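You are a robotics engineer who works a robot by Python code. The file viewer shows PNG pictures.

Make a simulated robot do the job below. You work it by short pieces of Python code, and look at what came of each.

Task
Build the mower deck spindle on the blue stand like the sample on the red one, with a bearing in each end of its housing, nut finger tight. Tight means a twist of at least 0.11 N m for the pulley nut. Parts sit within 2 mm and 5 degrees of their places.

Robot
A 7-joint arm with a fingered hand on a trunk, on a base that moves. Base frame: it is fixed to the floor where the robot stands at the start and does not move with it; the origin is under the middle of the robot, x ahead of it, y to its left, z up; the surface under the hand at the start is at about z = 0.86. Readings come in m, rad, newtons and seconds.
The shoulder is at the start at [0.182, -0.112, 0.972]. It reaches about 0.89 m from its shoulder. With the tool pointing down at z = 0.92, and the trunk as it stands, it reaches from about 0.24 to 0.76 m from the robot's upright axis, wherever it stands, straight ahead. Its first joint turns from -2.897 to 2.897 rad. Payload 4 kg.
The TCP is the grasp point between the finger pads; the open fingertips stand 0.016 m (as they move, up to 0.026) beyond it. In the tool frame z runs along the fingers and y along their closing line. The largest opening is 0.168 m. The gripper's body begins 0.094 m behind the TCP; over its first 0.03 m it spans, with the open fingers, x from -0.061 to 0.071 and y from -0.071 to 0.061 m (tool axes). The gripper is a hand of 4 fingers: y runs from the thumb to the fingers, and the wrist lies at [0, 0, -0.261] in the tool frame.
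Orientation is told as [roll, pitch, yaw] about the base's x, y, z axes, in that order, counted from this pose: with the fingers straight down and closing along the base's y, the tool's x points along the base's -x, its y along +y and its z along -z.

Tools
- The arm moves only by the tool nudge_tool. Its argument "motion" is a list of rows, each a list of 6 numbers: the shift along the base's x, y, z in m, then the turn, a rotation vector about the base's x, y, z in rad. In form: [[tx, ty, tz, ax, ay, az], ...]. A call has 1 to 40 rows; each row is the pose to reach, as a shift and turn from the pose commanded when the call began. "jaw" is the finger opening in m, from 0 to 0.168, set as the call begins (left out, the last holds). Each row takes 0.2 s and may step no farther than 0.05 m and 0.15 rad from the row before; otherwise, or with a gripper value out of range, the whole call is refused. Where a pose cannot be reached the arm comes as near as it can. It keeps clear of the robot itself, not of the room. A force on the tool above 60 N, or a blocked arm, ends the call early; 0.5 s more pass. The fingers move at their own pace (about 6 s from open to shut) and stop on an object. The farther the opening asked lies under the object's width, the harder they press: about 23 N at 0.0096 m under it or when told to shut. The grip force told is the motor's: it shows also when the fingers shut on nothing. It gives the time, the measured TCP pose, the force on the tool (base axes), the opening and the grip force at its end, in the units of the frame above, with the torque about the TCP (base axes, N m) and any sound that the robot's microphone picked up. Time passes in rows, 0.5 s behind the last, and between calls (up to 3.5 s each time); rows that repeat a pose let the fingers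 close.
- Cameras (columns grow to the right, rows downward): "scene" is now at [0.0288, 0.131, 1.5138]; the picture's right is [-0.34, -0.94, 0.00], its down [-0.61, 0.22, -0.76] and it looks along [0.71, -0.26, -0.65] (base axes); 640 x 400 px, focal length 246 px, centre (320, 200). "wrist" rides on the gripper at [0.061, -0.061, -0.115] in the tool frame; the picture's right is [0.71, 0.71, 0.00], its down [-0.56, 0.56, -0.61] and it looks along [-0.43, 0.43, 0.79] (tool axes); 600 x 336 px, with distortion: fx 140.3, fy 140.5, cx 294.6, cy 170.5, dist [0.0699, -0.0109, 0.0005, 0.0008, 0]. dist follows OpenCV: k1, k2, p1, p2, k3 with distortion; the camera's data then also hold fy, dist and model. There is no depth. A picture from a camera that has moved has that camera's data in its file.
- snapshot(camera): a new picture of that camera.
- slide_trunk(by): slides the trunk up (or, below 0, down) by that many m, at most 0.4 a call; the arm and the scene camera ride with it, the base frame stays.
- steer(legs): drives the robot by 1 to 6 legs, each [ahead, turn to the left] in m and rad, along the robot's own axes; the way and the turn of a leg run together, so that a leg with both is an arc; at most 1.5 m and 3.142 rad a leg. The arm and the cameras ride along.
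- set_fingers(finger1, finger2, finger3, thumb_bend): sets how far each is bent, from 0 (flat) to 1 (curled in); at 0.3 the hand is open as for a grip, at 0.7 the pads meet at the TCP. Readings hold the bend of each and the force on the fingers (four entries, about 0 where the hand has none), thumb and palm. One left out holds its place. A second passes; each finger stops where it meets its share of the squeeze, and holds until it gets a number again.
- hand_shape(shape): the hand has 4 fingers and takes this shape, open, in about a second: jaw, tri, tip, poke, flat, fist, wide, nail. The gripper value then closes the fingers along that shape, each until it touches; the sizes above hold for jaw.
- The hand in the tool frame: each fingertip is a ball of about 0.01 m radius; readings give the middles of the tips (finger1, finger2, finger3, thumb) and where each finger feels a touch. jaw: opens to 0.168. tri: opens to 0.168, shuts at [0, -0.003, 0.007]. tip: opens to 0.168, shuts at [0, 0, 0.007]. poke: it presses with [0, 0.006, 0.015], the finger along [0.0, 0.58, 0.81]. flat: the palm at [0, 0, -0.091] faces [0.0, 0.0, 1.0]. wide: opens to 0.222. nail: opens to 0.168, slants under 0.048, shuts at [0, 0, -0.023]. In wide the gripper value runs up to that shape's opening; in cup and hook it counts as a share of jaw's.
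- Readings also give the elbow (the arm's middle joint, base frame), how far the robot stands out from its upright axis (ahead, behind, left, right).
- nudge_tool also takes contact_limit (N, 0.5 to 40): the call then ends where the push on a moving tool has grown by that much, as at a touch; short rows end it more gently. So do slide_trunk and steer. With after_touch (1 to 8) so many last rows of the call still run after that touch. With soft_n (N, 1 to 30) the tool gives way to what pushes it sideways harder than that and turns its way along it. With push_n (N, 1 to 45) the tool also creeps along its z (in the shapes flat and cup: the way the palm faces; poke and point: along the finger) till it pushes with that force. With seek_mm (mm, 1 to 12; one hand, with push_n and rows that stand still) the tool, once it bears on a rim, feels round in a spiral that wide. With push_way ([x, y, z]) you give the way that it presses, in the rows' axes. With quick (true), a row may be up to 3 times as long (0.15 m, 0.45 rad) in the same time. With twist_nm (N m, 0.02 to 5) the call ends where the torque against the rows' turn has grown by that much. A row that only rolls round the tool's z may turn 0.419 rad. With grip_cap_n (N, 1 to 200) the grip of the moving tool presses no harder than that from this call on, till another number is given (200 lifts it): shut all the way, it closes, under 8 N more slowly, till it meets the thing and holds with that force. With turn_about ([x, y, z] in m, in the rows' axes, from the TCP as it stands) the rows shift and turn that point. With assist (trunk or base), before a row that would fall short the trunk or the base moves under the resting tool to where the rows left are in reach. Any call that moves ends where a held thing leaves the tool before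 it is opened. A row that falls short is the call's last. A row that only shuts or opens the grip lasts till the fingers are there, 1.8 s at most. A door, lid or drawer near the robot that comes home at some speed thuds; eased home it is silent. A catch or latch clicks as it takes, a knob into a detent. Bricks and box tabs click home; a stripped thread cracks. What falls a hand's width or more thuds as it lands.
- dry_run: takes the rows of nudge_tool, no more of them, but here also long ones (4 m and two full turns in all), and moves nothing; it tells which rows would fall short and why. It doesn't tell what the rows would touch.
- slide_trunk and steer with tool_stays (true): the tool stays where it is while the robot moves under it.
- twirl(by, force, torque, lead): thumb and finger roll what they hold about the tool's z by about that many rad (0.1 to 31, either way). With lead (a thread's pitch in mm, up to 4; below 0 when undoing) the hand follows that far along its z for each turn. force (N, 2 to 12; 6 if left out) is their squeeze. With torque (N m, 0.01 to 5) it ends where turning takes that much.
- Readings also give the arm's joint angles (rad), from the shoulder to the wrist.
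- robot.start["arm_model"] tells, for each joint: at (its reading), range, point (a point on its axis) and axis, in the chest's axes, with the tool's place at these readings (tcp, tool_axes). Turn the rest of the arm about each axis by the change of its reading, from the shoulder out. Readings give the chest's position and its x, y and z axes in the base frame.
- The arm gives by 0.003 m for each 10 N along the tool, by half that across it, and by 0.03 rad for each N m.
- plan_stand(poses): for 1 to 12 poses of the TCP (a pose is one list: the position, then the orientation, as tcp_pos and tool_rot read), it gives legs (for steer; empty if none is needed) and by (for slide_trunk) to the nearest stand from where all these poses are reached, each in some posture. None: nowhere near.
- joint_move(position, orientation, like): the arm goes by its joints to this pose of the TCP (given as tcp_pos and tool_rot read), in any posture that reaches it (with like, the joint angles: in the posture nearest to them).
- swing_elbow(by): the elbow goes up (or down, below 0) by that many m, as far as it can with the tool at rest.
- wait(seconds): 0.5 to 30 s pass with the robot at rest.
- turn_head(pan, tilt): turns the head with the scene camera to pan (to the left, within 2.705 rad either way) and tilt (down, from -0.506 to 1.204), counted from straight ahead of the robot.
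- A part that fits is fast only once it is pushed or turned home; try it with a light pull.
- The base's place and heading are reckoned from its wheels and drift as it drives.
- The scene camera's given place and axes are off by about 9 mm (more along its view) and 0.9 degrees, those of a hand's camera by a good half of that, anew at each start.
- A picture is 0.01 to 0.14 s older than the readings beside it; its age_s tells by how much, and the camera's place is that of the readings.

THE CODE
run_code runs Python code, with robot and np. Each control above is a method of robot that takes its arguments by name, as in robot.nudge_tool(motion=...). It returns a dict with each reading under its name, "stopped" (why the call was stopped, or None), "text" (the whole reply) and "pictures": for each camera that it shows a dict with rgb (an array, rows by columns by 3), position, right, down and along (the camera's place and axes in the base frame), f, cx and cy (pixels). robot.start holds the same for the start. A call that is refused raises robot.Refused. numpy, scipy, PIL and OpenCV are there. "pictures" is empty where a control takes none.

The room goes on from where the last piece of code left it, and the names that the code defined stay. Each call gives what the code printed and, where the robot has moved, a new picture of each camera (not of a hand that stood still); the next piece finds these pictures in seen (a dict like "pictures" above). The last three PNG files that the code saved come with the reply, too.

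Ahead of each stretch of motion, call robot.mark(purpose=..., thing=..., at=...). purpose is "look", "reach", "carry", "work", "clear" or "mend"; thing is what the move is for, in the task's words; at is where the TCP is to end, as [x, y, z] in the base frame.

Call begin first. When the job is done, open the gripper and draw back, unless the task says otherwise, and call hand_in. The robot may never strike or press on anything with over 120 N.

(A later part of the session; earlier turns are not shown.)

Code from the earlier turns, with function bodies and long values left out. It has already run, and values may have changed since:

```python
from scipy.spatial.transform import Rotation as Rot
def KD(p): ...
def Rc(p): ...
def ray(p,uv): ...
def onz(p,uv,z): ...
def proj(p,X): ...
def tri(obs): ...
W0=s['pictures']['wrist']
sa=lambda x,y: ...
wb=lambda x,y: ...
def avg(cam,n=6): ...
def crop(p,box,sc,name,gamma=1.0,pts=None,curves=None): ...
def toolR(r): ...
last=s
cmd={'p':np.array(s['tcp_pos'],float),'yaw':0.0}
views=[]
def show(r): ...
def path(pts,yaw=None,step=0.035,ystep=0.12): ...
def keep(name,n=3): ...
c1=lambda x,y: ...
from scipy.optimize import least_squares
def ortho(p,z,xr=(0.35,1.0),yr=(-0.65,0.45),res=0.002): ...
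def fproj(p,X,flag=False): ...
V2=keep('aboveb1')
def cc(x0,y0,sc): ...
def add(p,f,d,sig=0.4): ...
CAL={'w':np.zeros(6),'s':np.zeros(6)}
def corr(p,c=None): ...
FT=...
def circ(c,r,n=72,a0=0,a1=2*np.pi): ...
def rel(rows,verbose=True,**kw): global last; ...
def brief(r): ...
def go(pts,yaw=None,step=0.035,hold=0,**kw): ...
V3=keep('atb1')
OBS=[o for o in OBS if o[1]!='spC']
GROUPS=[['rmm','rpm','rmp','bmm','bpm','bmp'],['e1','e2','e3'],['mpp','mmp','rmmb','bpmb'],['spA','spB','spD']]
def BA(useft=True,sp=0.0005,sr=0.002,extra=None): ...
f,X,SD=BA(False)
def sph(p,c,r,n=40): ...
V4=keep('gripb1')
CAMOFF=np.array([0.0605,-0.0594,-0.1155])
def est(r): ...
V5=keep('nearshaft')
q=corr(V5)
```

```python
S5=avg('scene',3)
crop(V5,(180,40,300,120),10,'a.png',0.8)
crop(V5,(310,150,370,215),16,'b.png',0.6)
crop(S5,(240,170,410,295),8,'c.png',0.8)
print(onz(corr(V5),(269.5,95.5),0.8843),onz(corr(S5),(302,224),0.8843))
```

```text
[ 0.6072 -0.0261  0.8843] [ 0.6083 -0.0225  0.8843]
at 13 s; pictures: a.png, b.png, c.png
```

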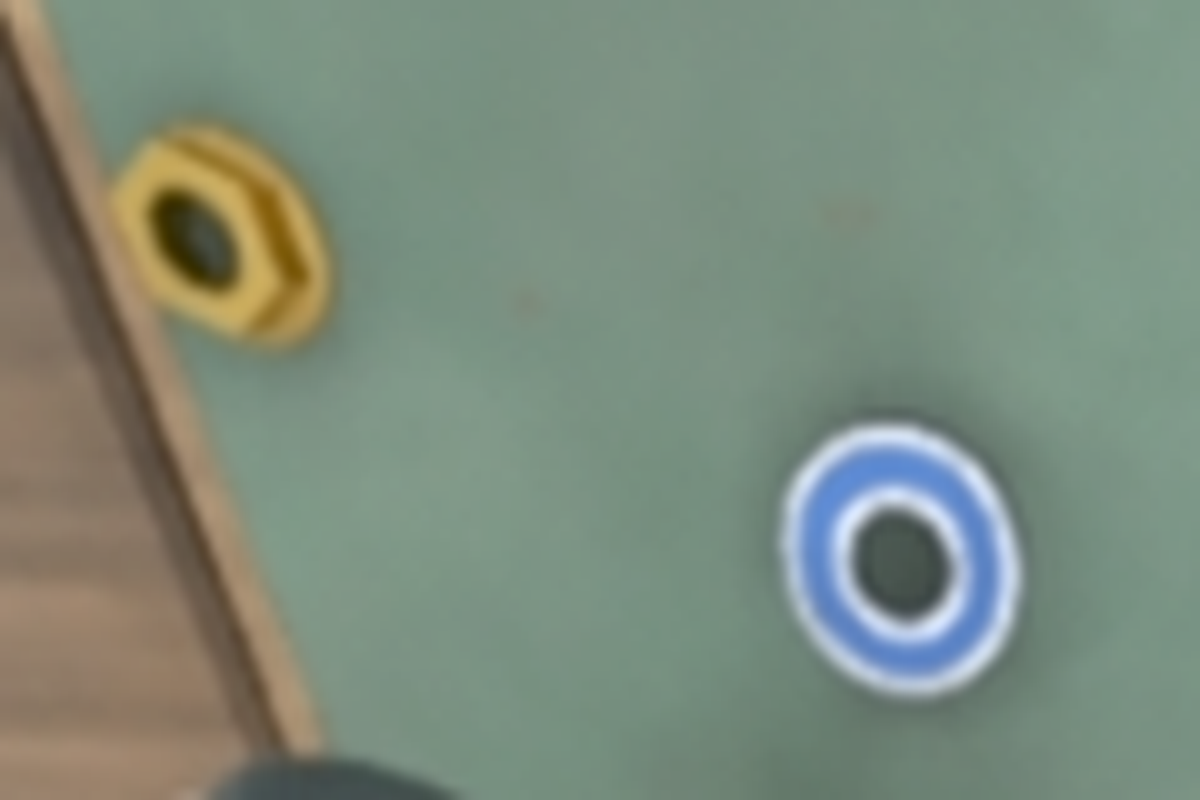

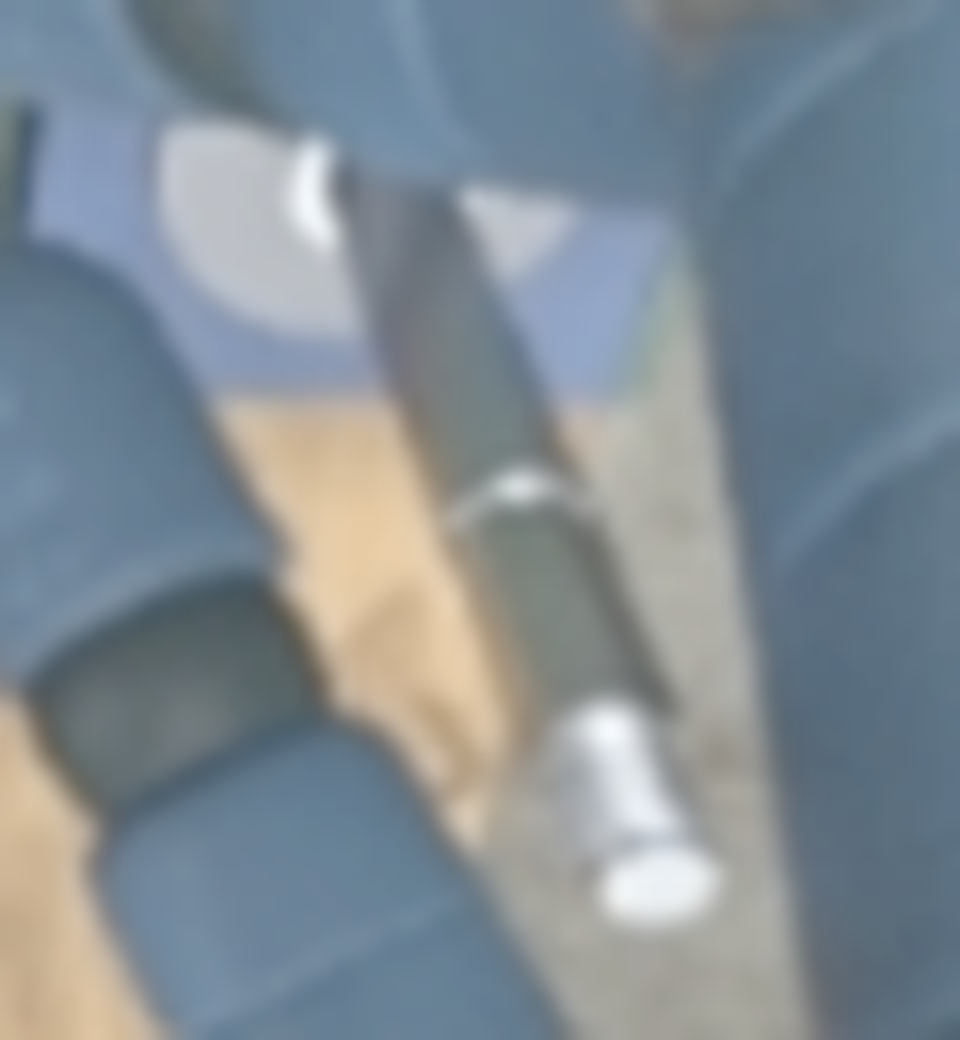

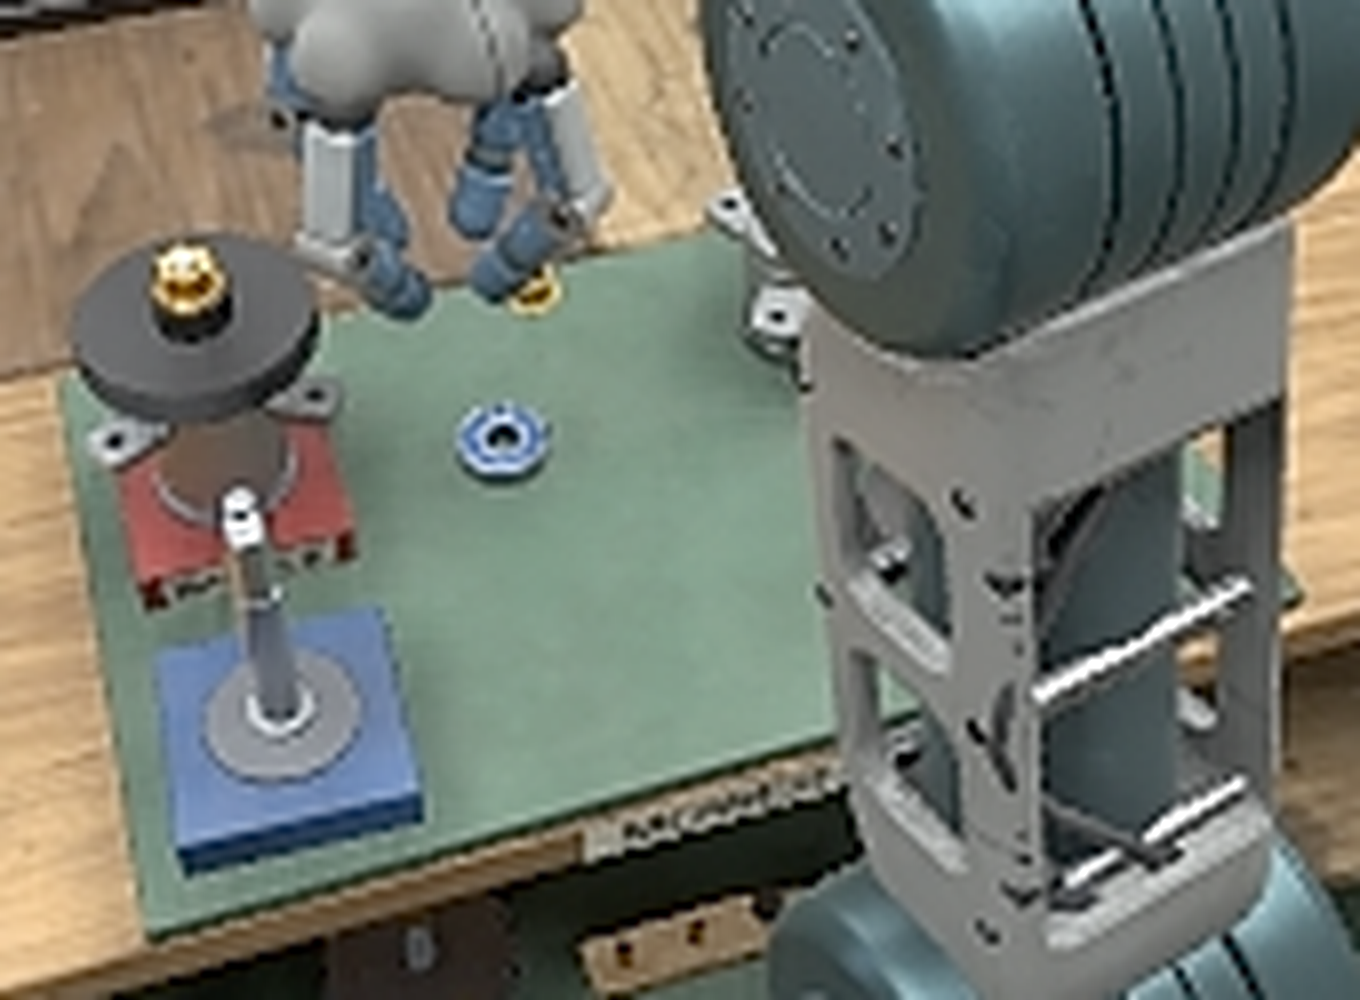

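```python
add(V5,cc(310,150,16),dict(sh=(657,886),bmp=(610,402)))
add(V5,cc(240,110,10),dict(rmm=(543,297),rmmb=(536,259),se=(402,488)))
add(V5,cc(180,40,10),dict(b1n=(901,562),m1=(525,302),m2=(846,213)))
add(V2,cc(225,90,7),dict(m1=(432,178),m2=(737,75)),0.8)
add(S5,cc(240,170,8),dict(b1n=(503,438)))
f,X,SD=BA(False,extra=lambda X:[(X['b1n'][2]-X['b1'][2])/.0002,(X['m1'][2]-X['mpp'][2])/.0005,(X['m2'][2]-X['mpp'][2])/.0005]); CAL['w'],CAL['s']=f.x[:6],f.x[6:12]
print(X['b1'],X['b1n'],X['sh'],X['fl'],X['mpp'])
cmd['p']=est(last); b=X['b1n']
robot.mark(purpose='mend',thing='lower bearing',at=[b[0],b[1],0.888])
rows=path([[0.598,-0.022,0.99],[b[0],b[1],0.925],[b[0],b[1],0.905]],yaw=0.785,step=0.025)
rr=np.array(last['tool_rot']); Rfix=(Rot.from_euler('z',0.785)*Rot.from_euler('xyz',rr).inv()).as_rotvec()
n=len(rows); rows=[q[:3]+list(Rfix*min(1,(i+1)/(n-2))) for i,q in enumerate(rows)]
r=rel(rows,jaw=0.054)
V6=keep('aboveb1n'); q=corr(V6)
crop(V6,(220,95,380,225),8,'a.png',0.8,curves=[sph(q,V6['tcp']+V6['R']@t,0.0095) for t in V6['tips']]+[fproj(q,circ(b,rr)) for rr in (0.02,0.0085)])
print(est(last))
```

```text
rms 0.5377999948010446 cost 26.90995498759314 
w [-0.0041  0.0021  0.0104  0.0017  0.0076 -0.0095] [0.003  0.0023 0.0022 0.0033 0.0042 0.0051] 
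s [ 0.009   0.0002 -0.0049 -0.0058  0.0024 -0.0002] [0.0047 0.0039 0.0041 0.0049 0.0061 0.0051] 
 [[ 0.0002 -0.0001  0.0001  0.0004  0.0015 -0.0003]
 [-0.0001 -0.0001  0.      0.0005 -0.0009 -0.0004]
 [ 0.0002 -0.0005 -0.0002  0.0018  0.0008  0.0001]
 [-0.0004  0.0003 -0.     -0.0009 -0.0009 -0.0002]
 [ 0.      0.0003  0.0002 -0.0015  0.0001  0.0003]]
[ 0.6513 -0.0337  0.8824] [ 0.6093 -0.0238  0.8824] [0.4885 0.0989 1.0161] [0.4877 0.0989 0.8953] [0.7251 0.1565 0.8711]
t: 14.7
tcp_pos: [0.6105, -0.0238, 0.9036]
tool_rot: [0.006, 0.003, 0.782]
contact_force: [0.1, -0.4, 0.5]
wrist_torque: [0.0, 0.02, 0.01]
opening: 0.0542
grasp_force: 0.1
shape: jaw
finger forces: [0.0, 0.0, 0.0, 0.1, 0.0, 0.0]
fingertips: [[0.0352, 0.0002, 0.0056], [0.0003, 0.036, 0.0073], [-0.0359, 0.0002, 0.0064], [-0.001, -0.0375, 0.008]]
joint angles: [0.417, -0.524, 0.408, 1.691, -0.005, 1.045, -2.243]
joints allow a turn about the tool's z of: [5.585, -0.698]
[ 0.6105 -0.0238  0.9036]
at 15 s; pictures: scene, wrist, a.png
```

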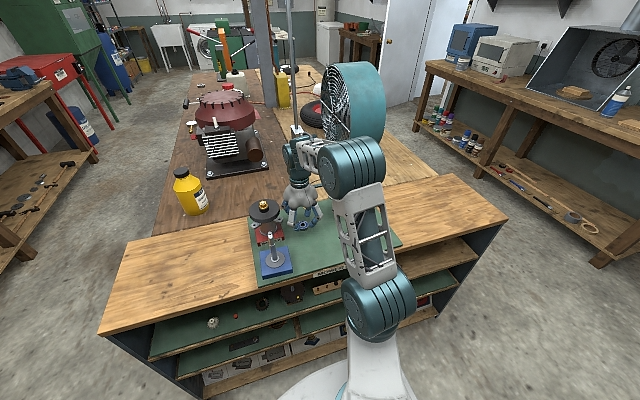

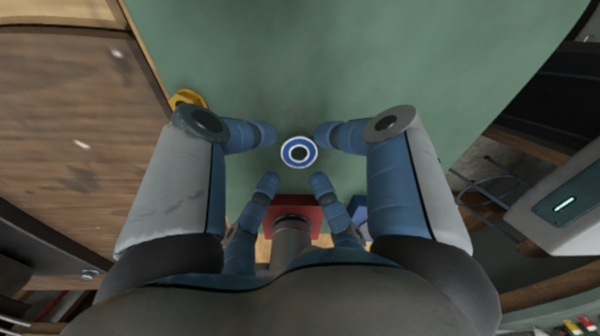

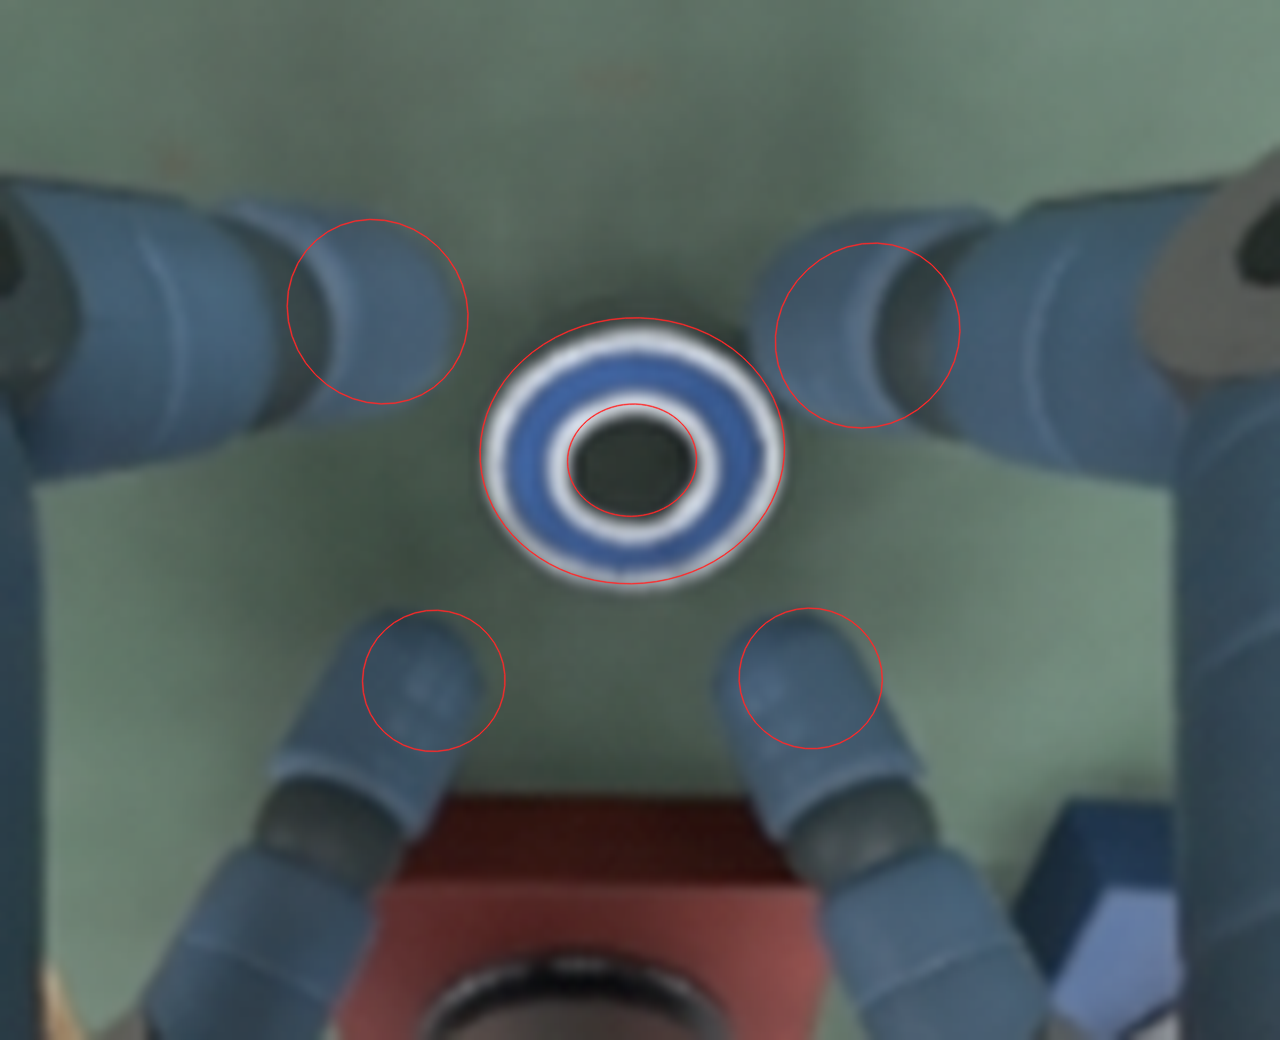

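```python
def mount():
    o=np.mean([v['R'].T@(v['position']-v['tcp']) for v in views],0); M=Rot.from_matrix([v['R'].T@Rc(v) for v in views]).mean().as_matrix(); return o,M
CAMOFF,CAMR=mount()
def toolcam():
    p={k:W0[k] for k in ('f','fy','cx','cy','dist')}; p['position']=CAMOFF; p['right'],p['down'],p['along']=CAMR.T; return p
def campose(v):
    R=Rot.from_matrix(Rc(v)@CAMR.T).as_matrix(); return v['position']-R@CAMOFF,R
ANCH=cc(220,95,8)(607,529)
def BA(sp=0.0004,sr=0.0015):
    names=sorted({o[1] for o in OBS}); X0=[tri([(corr(o[0]),o[2]) for o in OBS if o[1]==n])[0] for n in names]
    vs=[v for v in views if any(o[0] is v for o in OBS)]; vi={id(v):i for i,v in enumerate(vs)}; k=12+6*len(vs); tc=toolcam(); z4=campose(V4)[0][2]
    def res(x):
        cw,cs=x[:6],x[6:12]; dv=x[12:k].reshape(-1,6); X=dict(zip(names,x[k:].reshape(-1,3))); out=[]; cache={}
        def C(p):
            if id(p) not in cache: cache[id(p)]=corr(p,cw+dv[vi[id(p)]] if 'dist' in p else cs)
            return cache[id(p)]
        for p,n,uv,sg in OBS: out+=list((fproj(C(p),X[n])[0]-uv)/sg)
        for p,v,i,uv,sg in FT[4:]: out+=list((fproj(C(p),v['tcp']+v['R']@v['tips'][i])[0]-uv)/sg)
        out+=list((fproj(corr(tc,cw),np.array([0.0002,0.0003,z4-X['b1'][2]]))[0]-ANCH)/0.3)
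        out+=list(cw/np.r_[[.004]*2,.006,[.007]*3])+list(cs/np.r_[[.007]*2,.01,[.012]*3])+list((dv/np.r_[[sp]*3,[sr]*3]).ravel())
        for g in GROUPS:
            zz=np.array([X[n][2] for n in g]); out+=list((zz-zz.mean())/0.0005)
        out+=list((X['sh'][:2]-X['fl'][:2])/0.0007)+[(X['mpp'][2]-0.873)/0.001]
        return np.array(out)
    f=least_squares(res,np.r_[CAL['w'],CAL['s'],np.zeros(k-12),np.ravel(X0)],loss='soft_l1',x_scale=0.001)
    print('cost',f.cost,'w',f.x[:6],'s',f.x[6:12]); CAL['w'],CAL['s']=f.x[:6],f.x[6:12]
    return f,dict(zip(names,f.x[k:].reshape(-1,3)))
GROUPS[2]+=['m1','m2']; GROUPS.append(['b1','b1n'])
add(V6,cc(220,95,8),dict(b1n=(632,470),m1=(174,162),m2=(618,78),rmm=(840,888),bpm=(1108,888),bpmb=(1072,800)))
f,X=BA(); print(X['b1'],X['b1n'],X['sh'],X['fl'],X['mpp'],campose(V6)[0])
d=onz(corr(V6),cc(220,95,8)(632,470),X['b1n'][2])-campose(V6)[0]; print(d)
dz=0.8895-campose(V6)[0][2]
r=rel([[d[0],d[1],dz*.3],[d[0],d[1],dz*.7],[d[0],d[1],dz],[d[0],d[1],dz-0.0015],[d[0],d[1],dz-0.003]])
print(est(r))
```

```text
cost 32.19120639440133 w [-0.0018  0.0024  0.0087  0.0021  0.0064 -0.0083] s [ 0.0076  0.0008 -0.0059 -0.005   0.005  -0.    ]
[ 0.6489 -0.0345  0.8848] [ 0.6071 -0.0242  0.8848] [0.4865 0.0985 1.0177] [0.4858 0.0985 0.8972] [0.723  0.1555 0.873 ] [ 0.6108 -0.0231  0.903 ]
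[-0.0037 -0.0008 -0.0182]
t: 15.8
tcp_pos: [0.6064, -0.0239, 0.8895]
tool_rot: [-0.001, 0.001, 0.781]
contact_force: [0.8, -0.1, 4.4]
wrist_torque: [-0.07, -0.04, 0.01]
opening: 0.0547
grasp_force: 0.1
shape: jaw
finger forces: [0.1, 0.8, 0.0, 0.0, 3.5, 0.0]
fingertips: [[0.0352, 0.0002, 0.0056], [0.0003, 0.0362, 0.0058], [-0.0359, 0.0002, 0.0064], [-0.001, -0.0375, 0.008]]
touch: [-, [0.0001, 0.0383, 0.0178], -, [-0.0003, -0.0374, 0.0162]]
joint angles: [0.426, -0.536, 0.415, 1.737, 0.0, 0.99, -2.241]
joints allow a turn about the tool's z of: [5.585, -0.873]
[ 0.6064 -0.0239  0.8895]
at 16 s; pictures: scene, wrist
```

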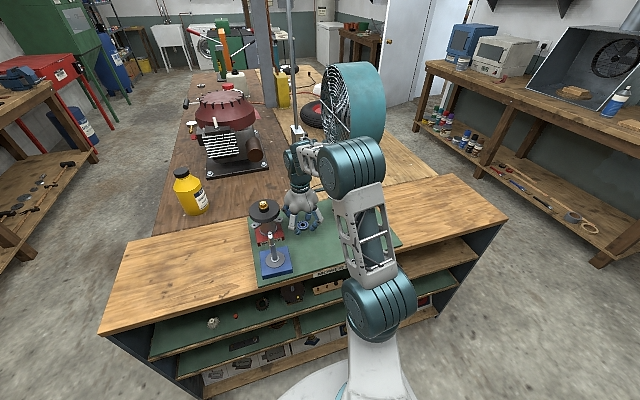

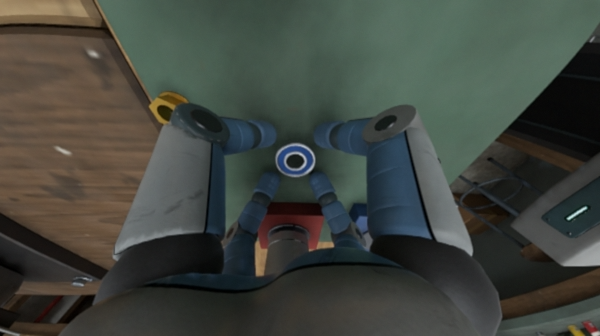

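```python
r=rel([[0,0,-0.001],[0,0,-0.002],[0,0,-0.003],[0,0,-0.0035],[0,0,-0.0035]],jaw=0.031)
V7=keep('grip2'); q=corr(V7)
crop(V7,(250,120,340,200),13,'a.png',0.8,curves=[sph(q,campose(V7)[0]+campose(V7)[1]@t,0.0095) for t in V7['tips']]+[fproj(q,circ(X['b1n'],rr)) for rr in (0.02,0.0085)])
print(campose(V7)[0],campose(V4)[0])
```

```text
t: 16.9
tcp_pos: [0.6066, -0.0235, 0.8878]
tool_rot: [0.001, -0.001, 0.781]
contact_force: [0.2, -0.6, 9.0]
wrist_torque: [0.02, -0.03, 0.05]
opening: 0.0443
grasp_force: 23.1
shape: jaw
finger forces: [20.7, 20.0, 22.1, 0.0, 19.8, 0.0]
fingertips: [[0.0257, 0.0003, 0.0039], [-0.0004, 0.0244, 0.0033], [-0.0264, -0.0003, 0.0039], [-0.0004, -0.0263, 0.0041]]
touch: [[0.0201, -0.0008, 0.0058], [0.0007, 0.0202, 0.0042], [-0.0212, 0.001, 0.0056], [-0.0014, -0.0203, 0.0051]]
joint angles: [0.426, -0.536, 0.421, 1.74, -0.003, 0.983, -2.239]
joints allow a turn about the tool's z of: [5.585, -0.873]
[ 0.607  -0.025   0.8876] [ 0.6495 -0.0342  0.8906]
at 17 s; pictures: scene, wrist, a.png
```

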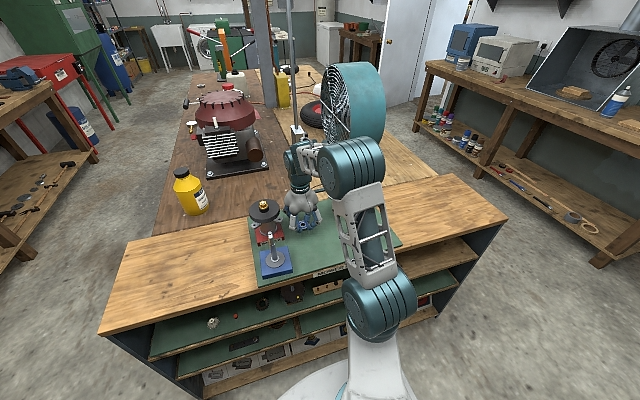

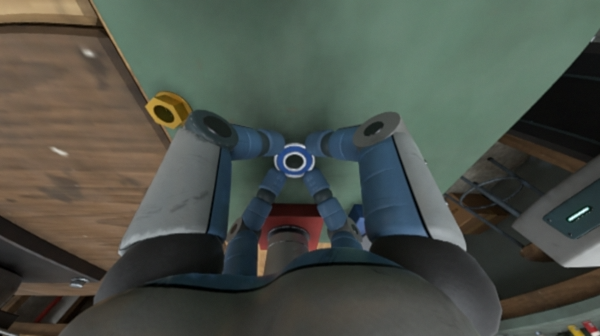

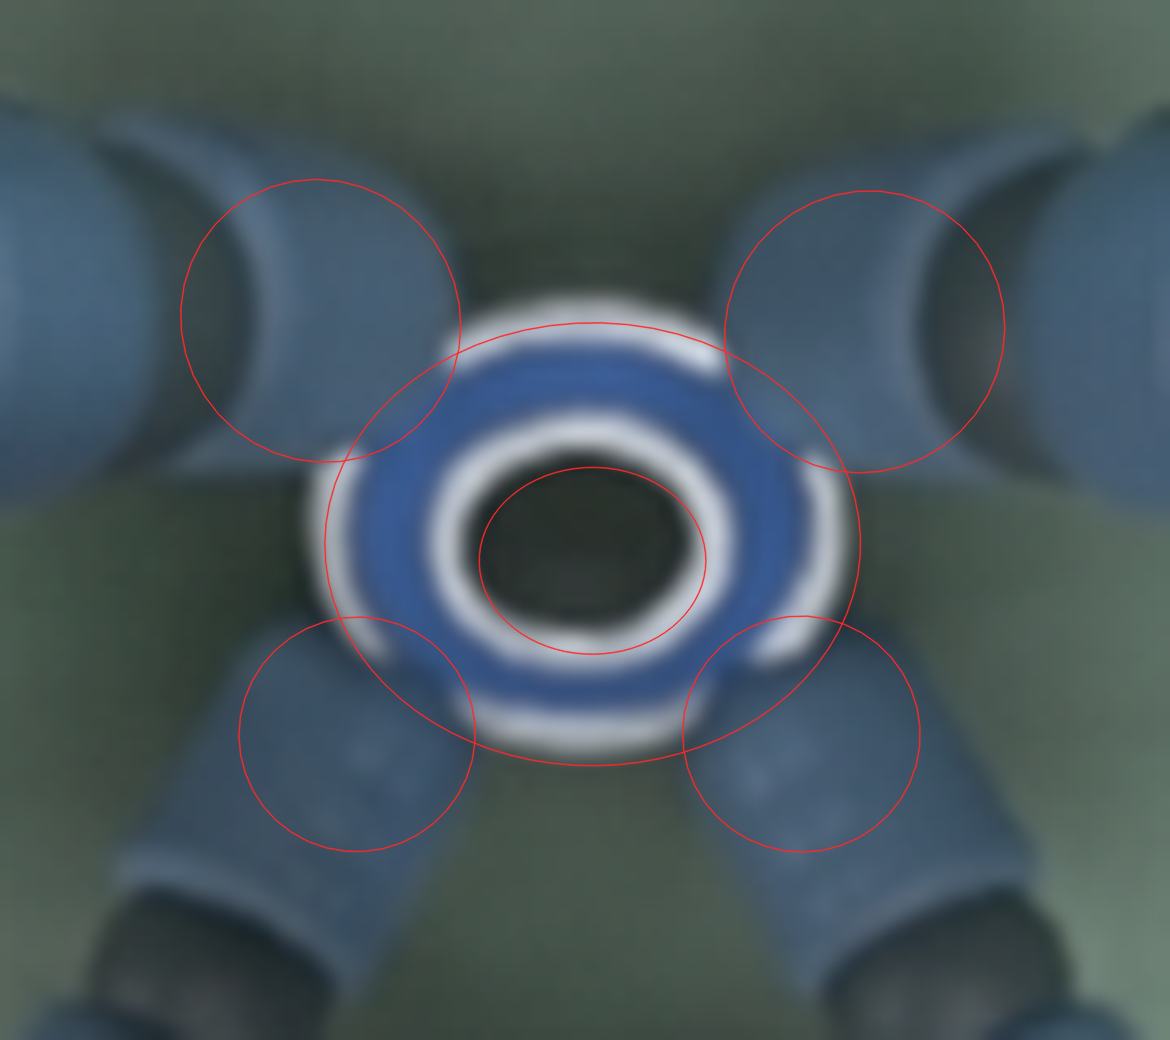

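```python
robot.mark(purpose='carry',thing='lower bearing',at=[0.487,0.099,0.930])
r=rel([[0,0,0.004],[0,0,0.009],[0,0,0.015],[0,0,0.021]])
V8=keep('lift2'); q=corr(V8); T,R=campose(V8)
crop(V8,(250,120,340,200),13,'a.png',0.8,curves=[sph(q,T+R@t,0.0095) for t in V8['tips']]+[fproj(q,circ(T+R@np.array([0,0,0.0045]),rr)) for rr in (0.02,0.0085)])
```

```text
t: 18.1
tcp_pos: [0.6059, -0.0248, 0.9037]
tool_rot: [0.003, 0.0, 0.782]
contact_force: [0.7, 0.1, -0.8]
wrist_torque: [-0.03, -0.02, -0.02]
opening: 0.0436
grasp_force: 22.9
shape: jaw
finger forces: [18.2, 18.0, 18.6, 0.1, 18.0, 0.0]
fingertips: [[0.0257, 0.0003, 0.0039], [-0.0004, 0.0244, 0.0033], [-0.0263, -0.0004, 0.0043], [-0.0004, -0.0263, 0.0041]]
touch: [[0.0197, -0.001, 0.0042], [0.0005, 0.0192, 0.0028], [-0.0194, 0.0009, 0.0058], [-0.0002, -0.0198, 0.0044]]
joint angles: [0.422, -0.531, 0.389, 1.717, -0.005, 1.037, -2.239]
joints allow a turn about the tool's z of: [5.585, -0.873]
at 18 s; pictures: scene, wrist, a.png
```

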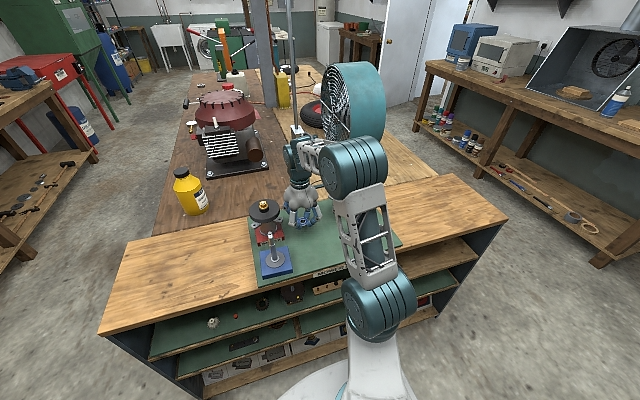

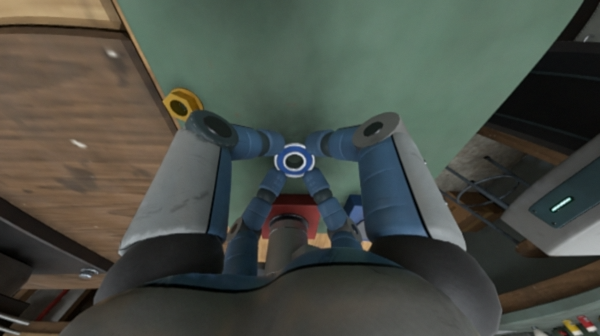

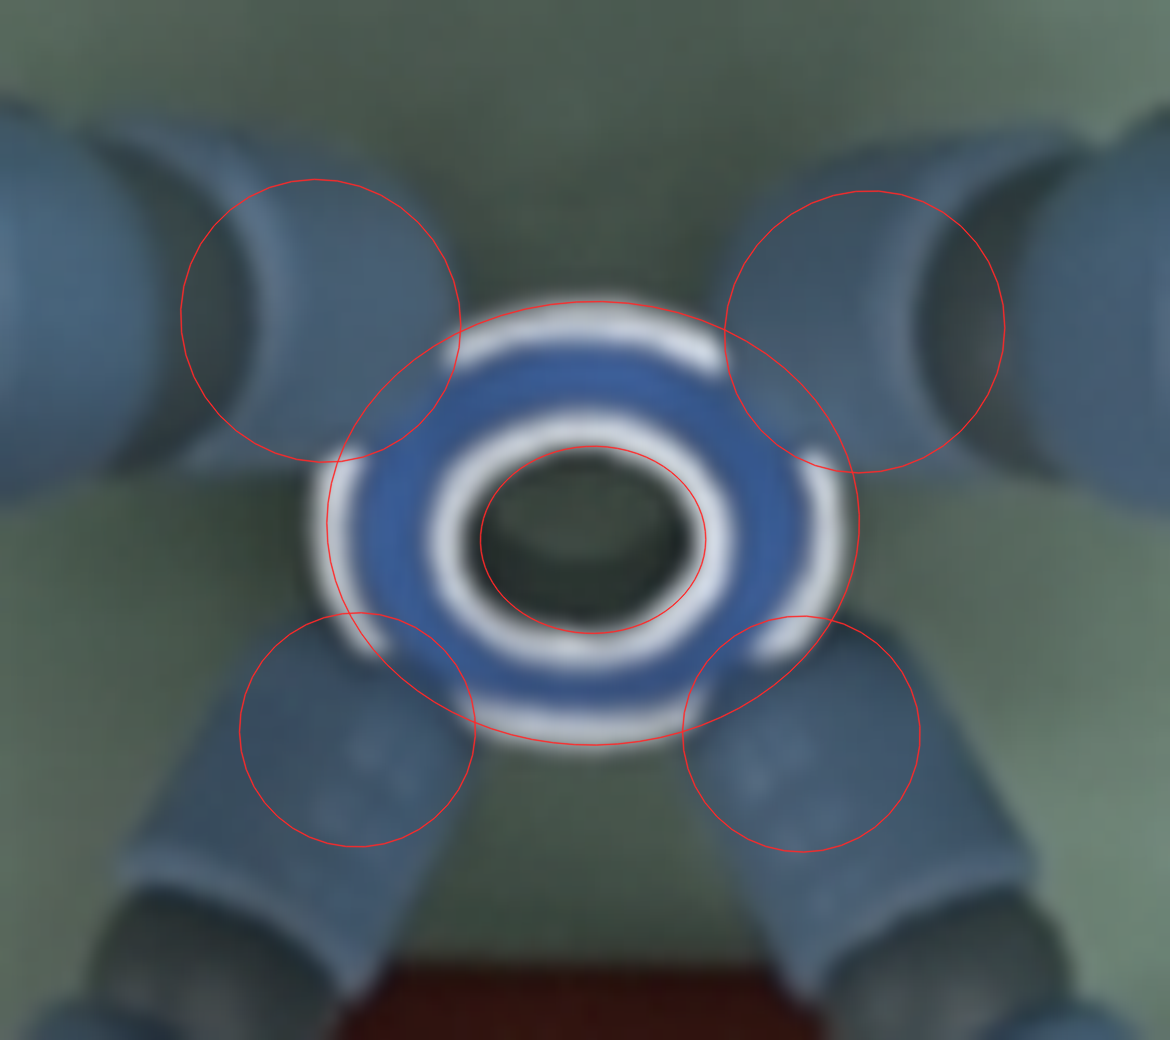

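```python
from scipy.ndimage import map_coordinates, gaussian_filter
from scipy.optimize import minimize
def ringfit(p,cam,c0,z,r0=0.0102,ch=0):
    im=p['f32'][...,ch]
    def cost(x):
        uv=fproj(cam,circ([x[0]/1e3,x[1]/1e3,z],x[2]/1e3,73)[:-1]); return -map_coordinates(im,uv[:,::-1].T,order=3).mean()
    o=minimize(cost,[c0[0]*1e3,c0[1]*1e3,r0*1e3],method='Nelder-Mead',options=dict(xatol=1e-3,fatol=1e-4,initial_simplex=np.array([c0[0]*1e3,c0[1]*1e3,r0*1e3])+np.r_[[[0,0,0]],np.eye(3)*.5]))
    return o.x,o.fun
tc=corr(toolcam())
a7=ringfit(V7,tc,[0,0],0.003)[0]; a8=ringfit(V8,tc,[0,0],0.003)[0]; print(a7,a8)
if np.abs(a7-a8).max()<0.25:
    cmd['p']=campose(V8)[0]
    r=go([[0.60,-0.022,0.96],[0.555,0.01,1.035],[0.4862,0.0985,1.05]],yaw=0.785,step=0.025)
    V9=keep('overshaft'); q=corr(V9); print(ringfit(V9,tc,[0,0],0.003),campose(V9)[0])
    crop(V9,(240,85,350,200),10,'a.png',0.8,curves=[fproj(q,circ(X['fl'],0.03))])
```

```text
[-0.2625 -1.2     9.9463] [-0.2019 -1.2394  9.9397]
t: 21.6
tcp_pos: [0.4842, 0.0981, 1.0511]
tool_rot: [0.004, 0.005, 0.789]
contact_force: [0.1, 0.7, -0.4]
wrist_torque: [0.0, -0.01, 0.02]
opening: 0.0436
grasp_force: 22.6
shape: jaw
finger forces: [18.2, 17.8, 18.5, 0.0, 17.9, 0.0]
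fingertips: [[0.0257, 0.0003, 0.0039], [-0.0004, 0.0244, 0.0033], [-0.0263, -0.0004, 0.0043], [-0.0004, -0.0263, 0.0041]]
touch: [[0.0195, -0.0011, 0.0043], [0.0008, 0.0183, 0.0038], [-0.0201, 0.0017, 0.0045], [-0.0006, -0.0195, 0.004]]
joint angles: [0.215, -0.675, -0.11, 1.82, -0.023, 1.435, -1.876]
joints allow a turn about the tool's z of: [5.411, -1.222]
(array([-0.2754, -1.1781,  9.9306]), np.float64(-199.55096435546875)) [0.4846 0.098  1.051 ]
at 22 s; pictures: scene, wrist, a.png
```

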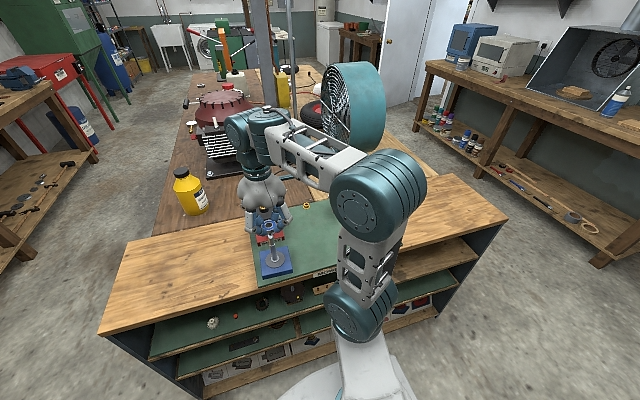

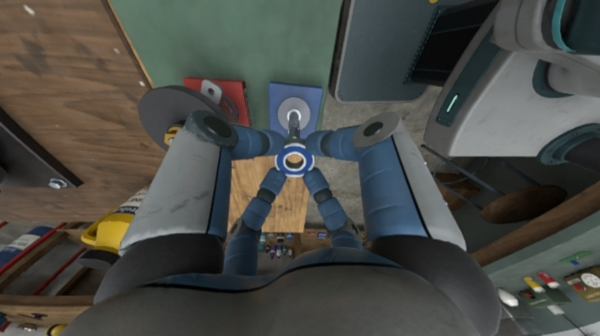

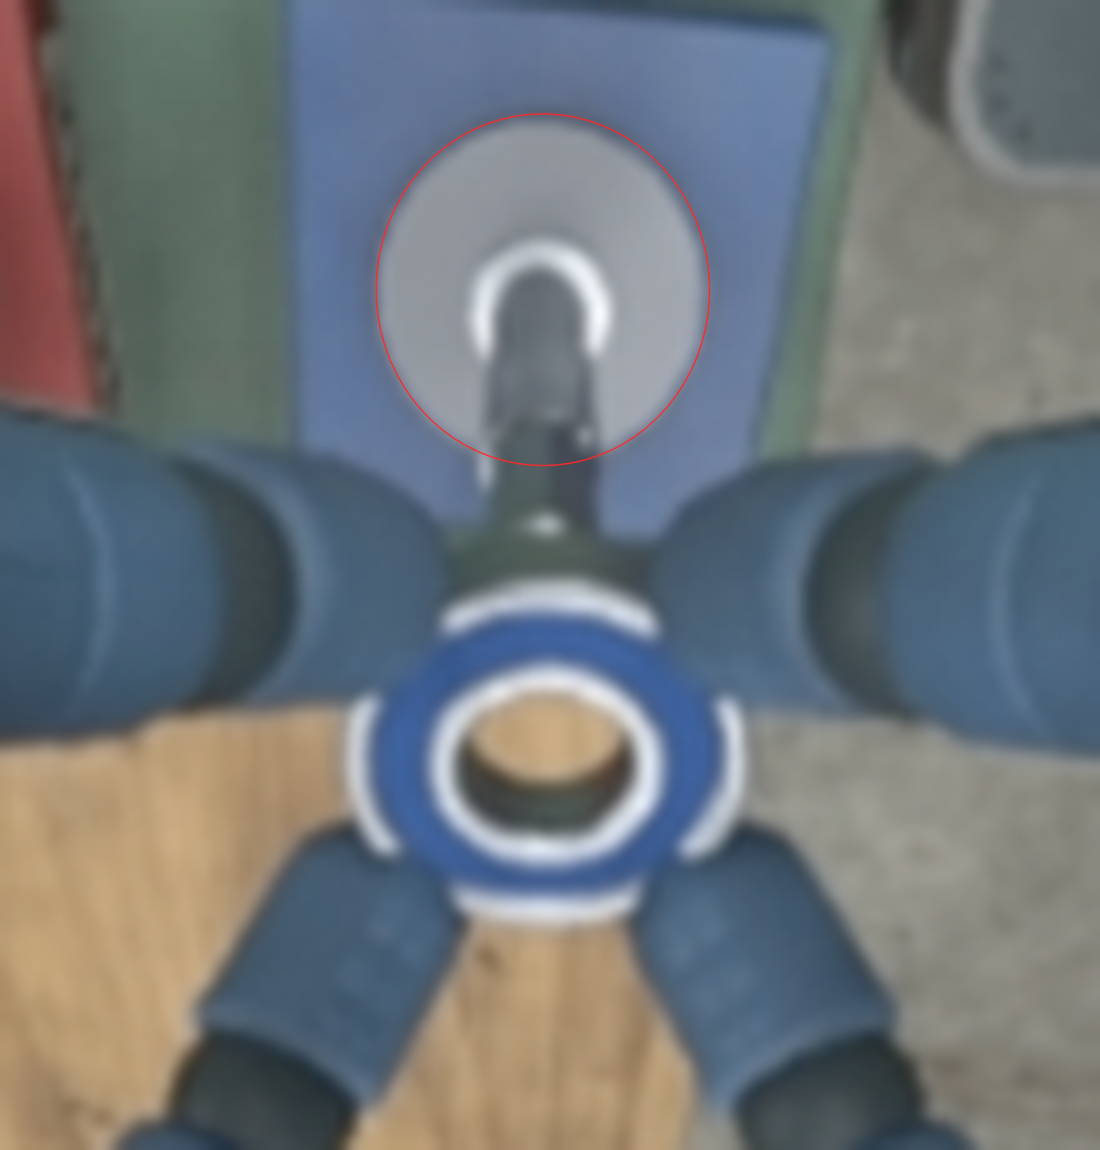

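```python
T=campose(V9)[0]; d=np.array([0.486-0.00104,0.0985+0.00066,1.0207])-T
r=rel([[d[0],d[1],d[2]*k] for k in (0.16,0.33,0.5,0.64,0.77,0.89,1)],contact_limit=3)
V10=keep('ontip'); q=corr(V10); print(ringfit(V10,tc,[0,0],0.003),campose(V10)[0])
crop(V10,(265,100,325,185),14,'a.png',0.8)
```

```text
t: 23.5
tcp_pos: [0.4858, 0.1006, 1.0206]
tool_rot: [0.006, 0.003, 0.787]
contact_force: [-0.3, -1.0, -0.6]
wrist_torque: [0.02, -0.01, 0.05]
opening: 0.0436
grasp_force: 22.9
shape: jaw
finger forces: [18.5, 17.9, 18.9, 0.0, 18.0, 0.1]
fingertips: [[0.0257, 0.0003, 0.0039], [-0.0004, 0.0244, 0.0033], [-0.0263, -0.0004, 0.0043], [-0.0004, -0.0263, 0.0041]]
touch: [[0.0198, -0.001, 0.0044], [0.001, 0.0185, 0.0039], [-0.0205, 0.001, 0.0036], [-0.0012, -0.0199, 0.0046]]
joint angles: [0.223, -0.691, -0.093, 1.911, -0.016, 1.328, -1.876]
joints allow a turn about the tool's z of: [5.411, -1.222]
(array([-0.2729, -1.1811,  9.9655]), np.float64(-190.20179748535156)) [0.4855 0.0981 1.0219]
at 24 s; pictures: scene, wrist, a.png
```

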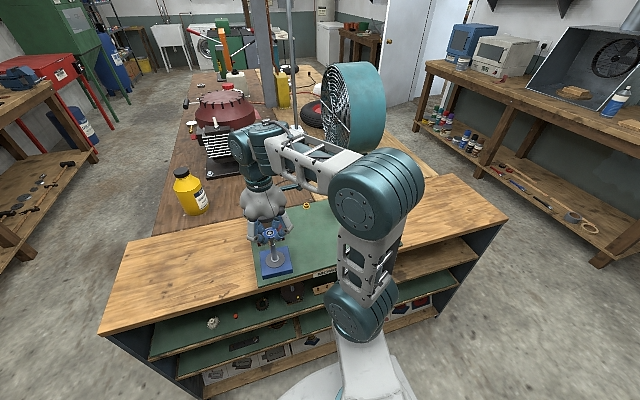

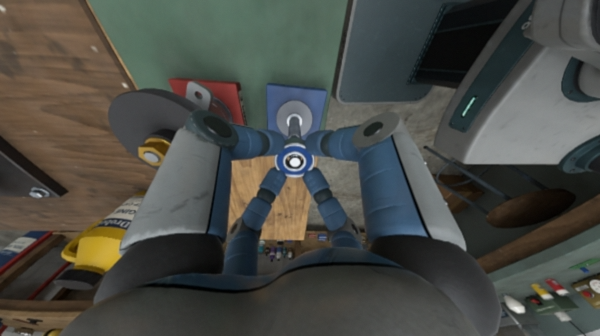

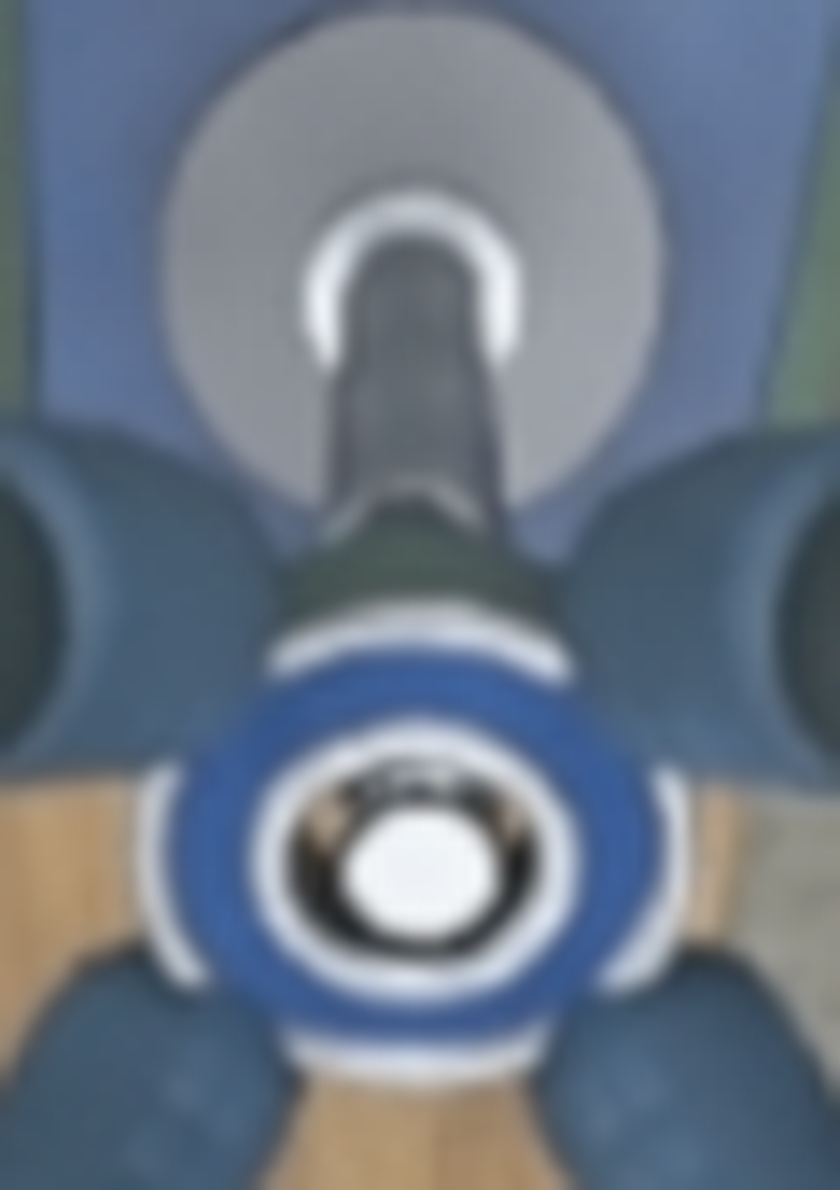

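```python
def edgefit(p,cam,c0,r0,angs=None,w=0.002,ch=None,sign=-1,it=3,fixr=False):
    im=p['f32'].mean(2) if ch is None else (p['f32']@np.array(ch,np.float32))
    c=np.array(c0,float); r=r0; A=np.radians(np.arange(0,360,6)) if angs is None else np.radians(angs)
    for _ in range(it):
        P=[]
        for a in A:
            rr=r+np.linspace(-w,w,61); pts=c+np.outer(rr,[np.cos(a),np.sin(a),0]); g=sign*np.gradient(map_coordinates(im,fproj(cam,pts)[:,::-1].T,order=3))
            P.append(pts[np.argmax(g)])
        P=np.array(P)
        o=least_squares(lambda x:(np.linalg.norm(P[:,:2]-x[:2],axis=1)-(r0 if fixr else x[2]))*1e3,[c[0],c[1],r],loss='cauchy',f_scale=0.3,x_scale=1e-3)
        c[:2]=o.x[:2]; r=o.x[2]
    return c,r,np.median(np.abs(o.fun))
c,r_,e=edgefit(V10,corr(V10),onz(corr(V10),cc(265,100,14)(420,873),X['sh'][2]),0.0053,w=0.0012); print(c,r_,e)
OBS.append((V10,'sh',fproj(corr(V10),c)[0],0.2))
for v in (V9,V10):
    c,r_,e=edgefit(v,corr(v),X['fl'],0.029,angs=np.arange(-230,50,6),w=0.003,ch=[1,0,0]); print(c,r_,e); OBS.append((v,'fl',fproj(corr(v),c)[0],0.25))
f,X=BA(); print(X['sh'],X['fl'],X['b1'])
tc=corr(toolcam()); T,R=campose(V10)
bb=ringfit(V10,corr(V10),[0.486,0.098],T[2]-0.003)[0]; ss=onz(corr(V10),OBS[-3][2],X['sh'][2]); print(bb,ss,T)
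```

```text
[0.486  0.0987 1.0177] 0.005285015273807177 0.043208105257357396
[0.4863 0.0991 0.8972] 0.029163546131571644 0.10162064309513982
[0.4864 0.0984 0.8972] 0.0294095595512742 0.10007999132400497
cost 33.09817582848091 w [-0.0019  0.0024  0.0085  0.0022  0.0073 -0.0076] s [ 0.0072  0.001  -0.0065 -0.0048  0.0056  0.0002]
[0.4861 0.0988 1.0178] [0.4861 0.0988 0.8969] [ 0.6488 -0.0345  0.8848]
[486.5383  97.4591   9.9799] [0.486  0.0986 1.0178] [0.4855 0.0981 1.0219]
at 24 s; pictures: none, as the robot has not moved
```

```python
zs=[1.020,1.017,1.0145,1.012,1.008,1.003,0.998,0.994,0.991,0.989,0.987,0.985,0.982,0.978,0.974,0.970]
r=rel([[-0.0005,0.0012,z-T[2]] for z in zs],contact_limit=5)
V11=keep('sliding'); print(ringfit(V11,tc,[0,0],0.003),campose(V11)[0])
crop(V11,(255,120,335,230),11,'a.png',0.7)
```

```text
t: 27.1
tcp_pos: [0.4856, 0.0987, 0.9685]
tool_rot: [0.006, 0.003, 0.79]
contact_force: [-0.4, -0.2, 0.4]
wrist_torque: [-0.02, 0.0, 0.03]
opening: 0.0433
grasp_force: 23.0
shape: jaw
finger forces: [18.6, 17.9, 18.8, 0.1, 17.5, 0.1]
fingertips: [[0.0257, 0.0003, 0.0039], [-0.0004, 0.0244, 0.0033], [-0.0264, 0.0002, 0.0042], [-0.0004, -0.0263, 0.0041]]
touch: [[0.0203, -0.0008, 0.0039], [0.0011, 0.0193, 0.004], [-0.0191, 0.0006, 0.0041], [-0.0013, -0.0199, 0.005]]
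joint angles: [0.236, -0.712, -0.047, 2.046, -0.009, 1.147, -1.874]
joints allow a turn about the tool's z of: [5.411, -1.222]
(array([-0.1416, -1.3028, 10.0885]), np.float64(-131.67755126953125)) [0.4863 0.0995 0.9687]
at 27 s; pictures: scene, wrist, a.png
```

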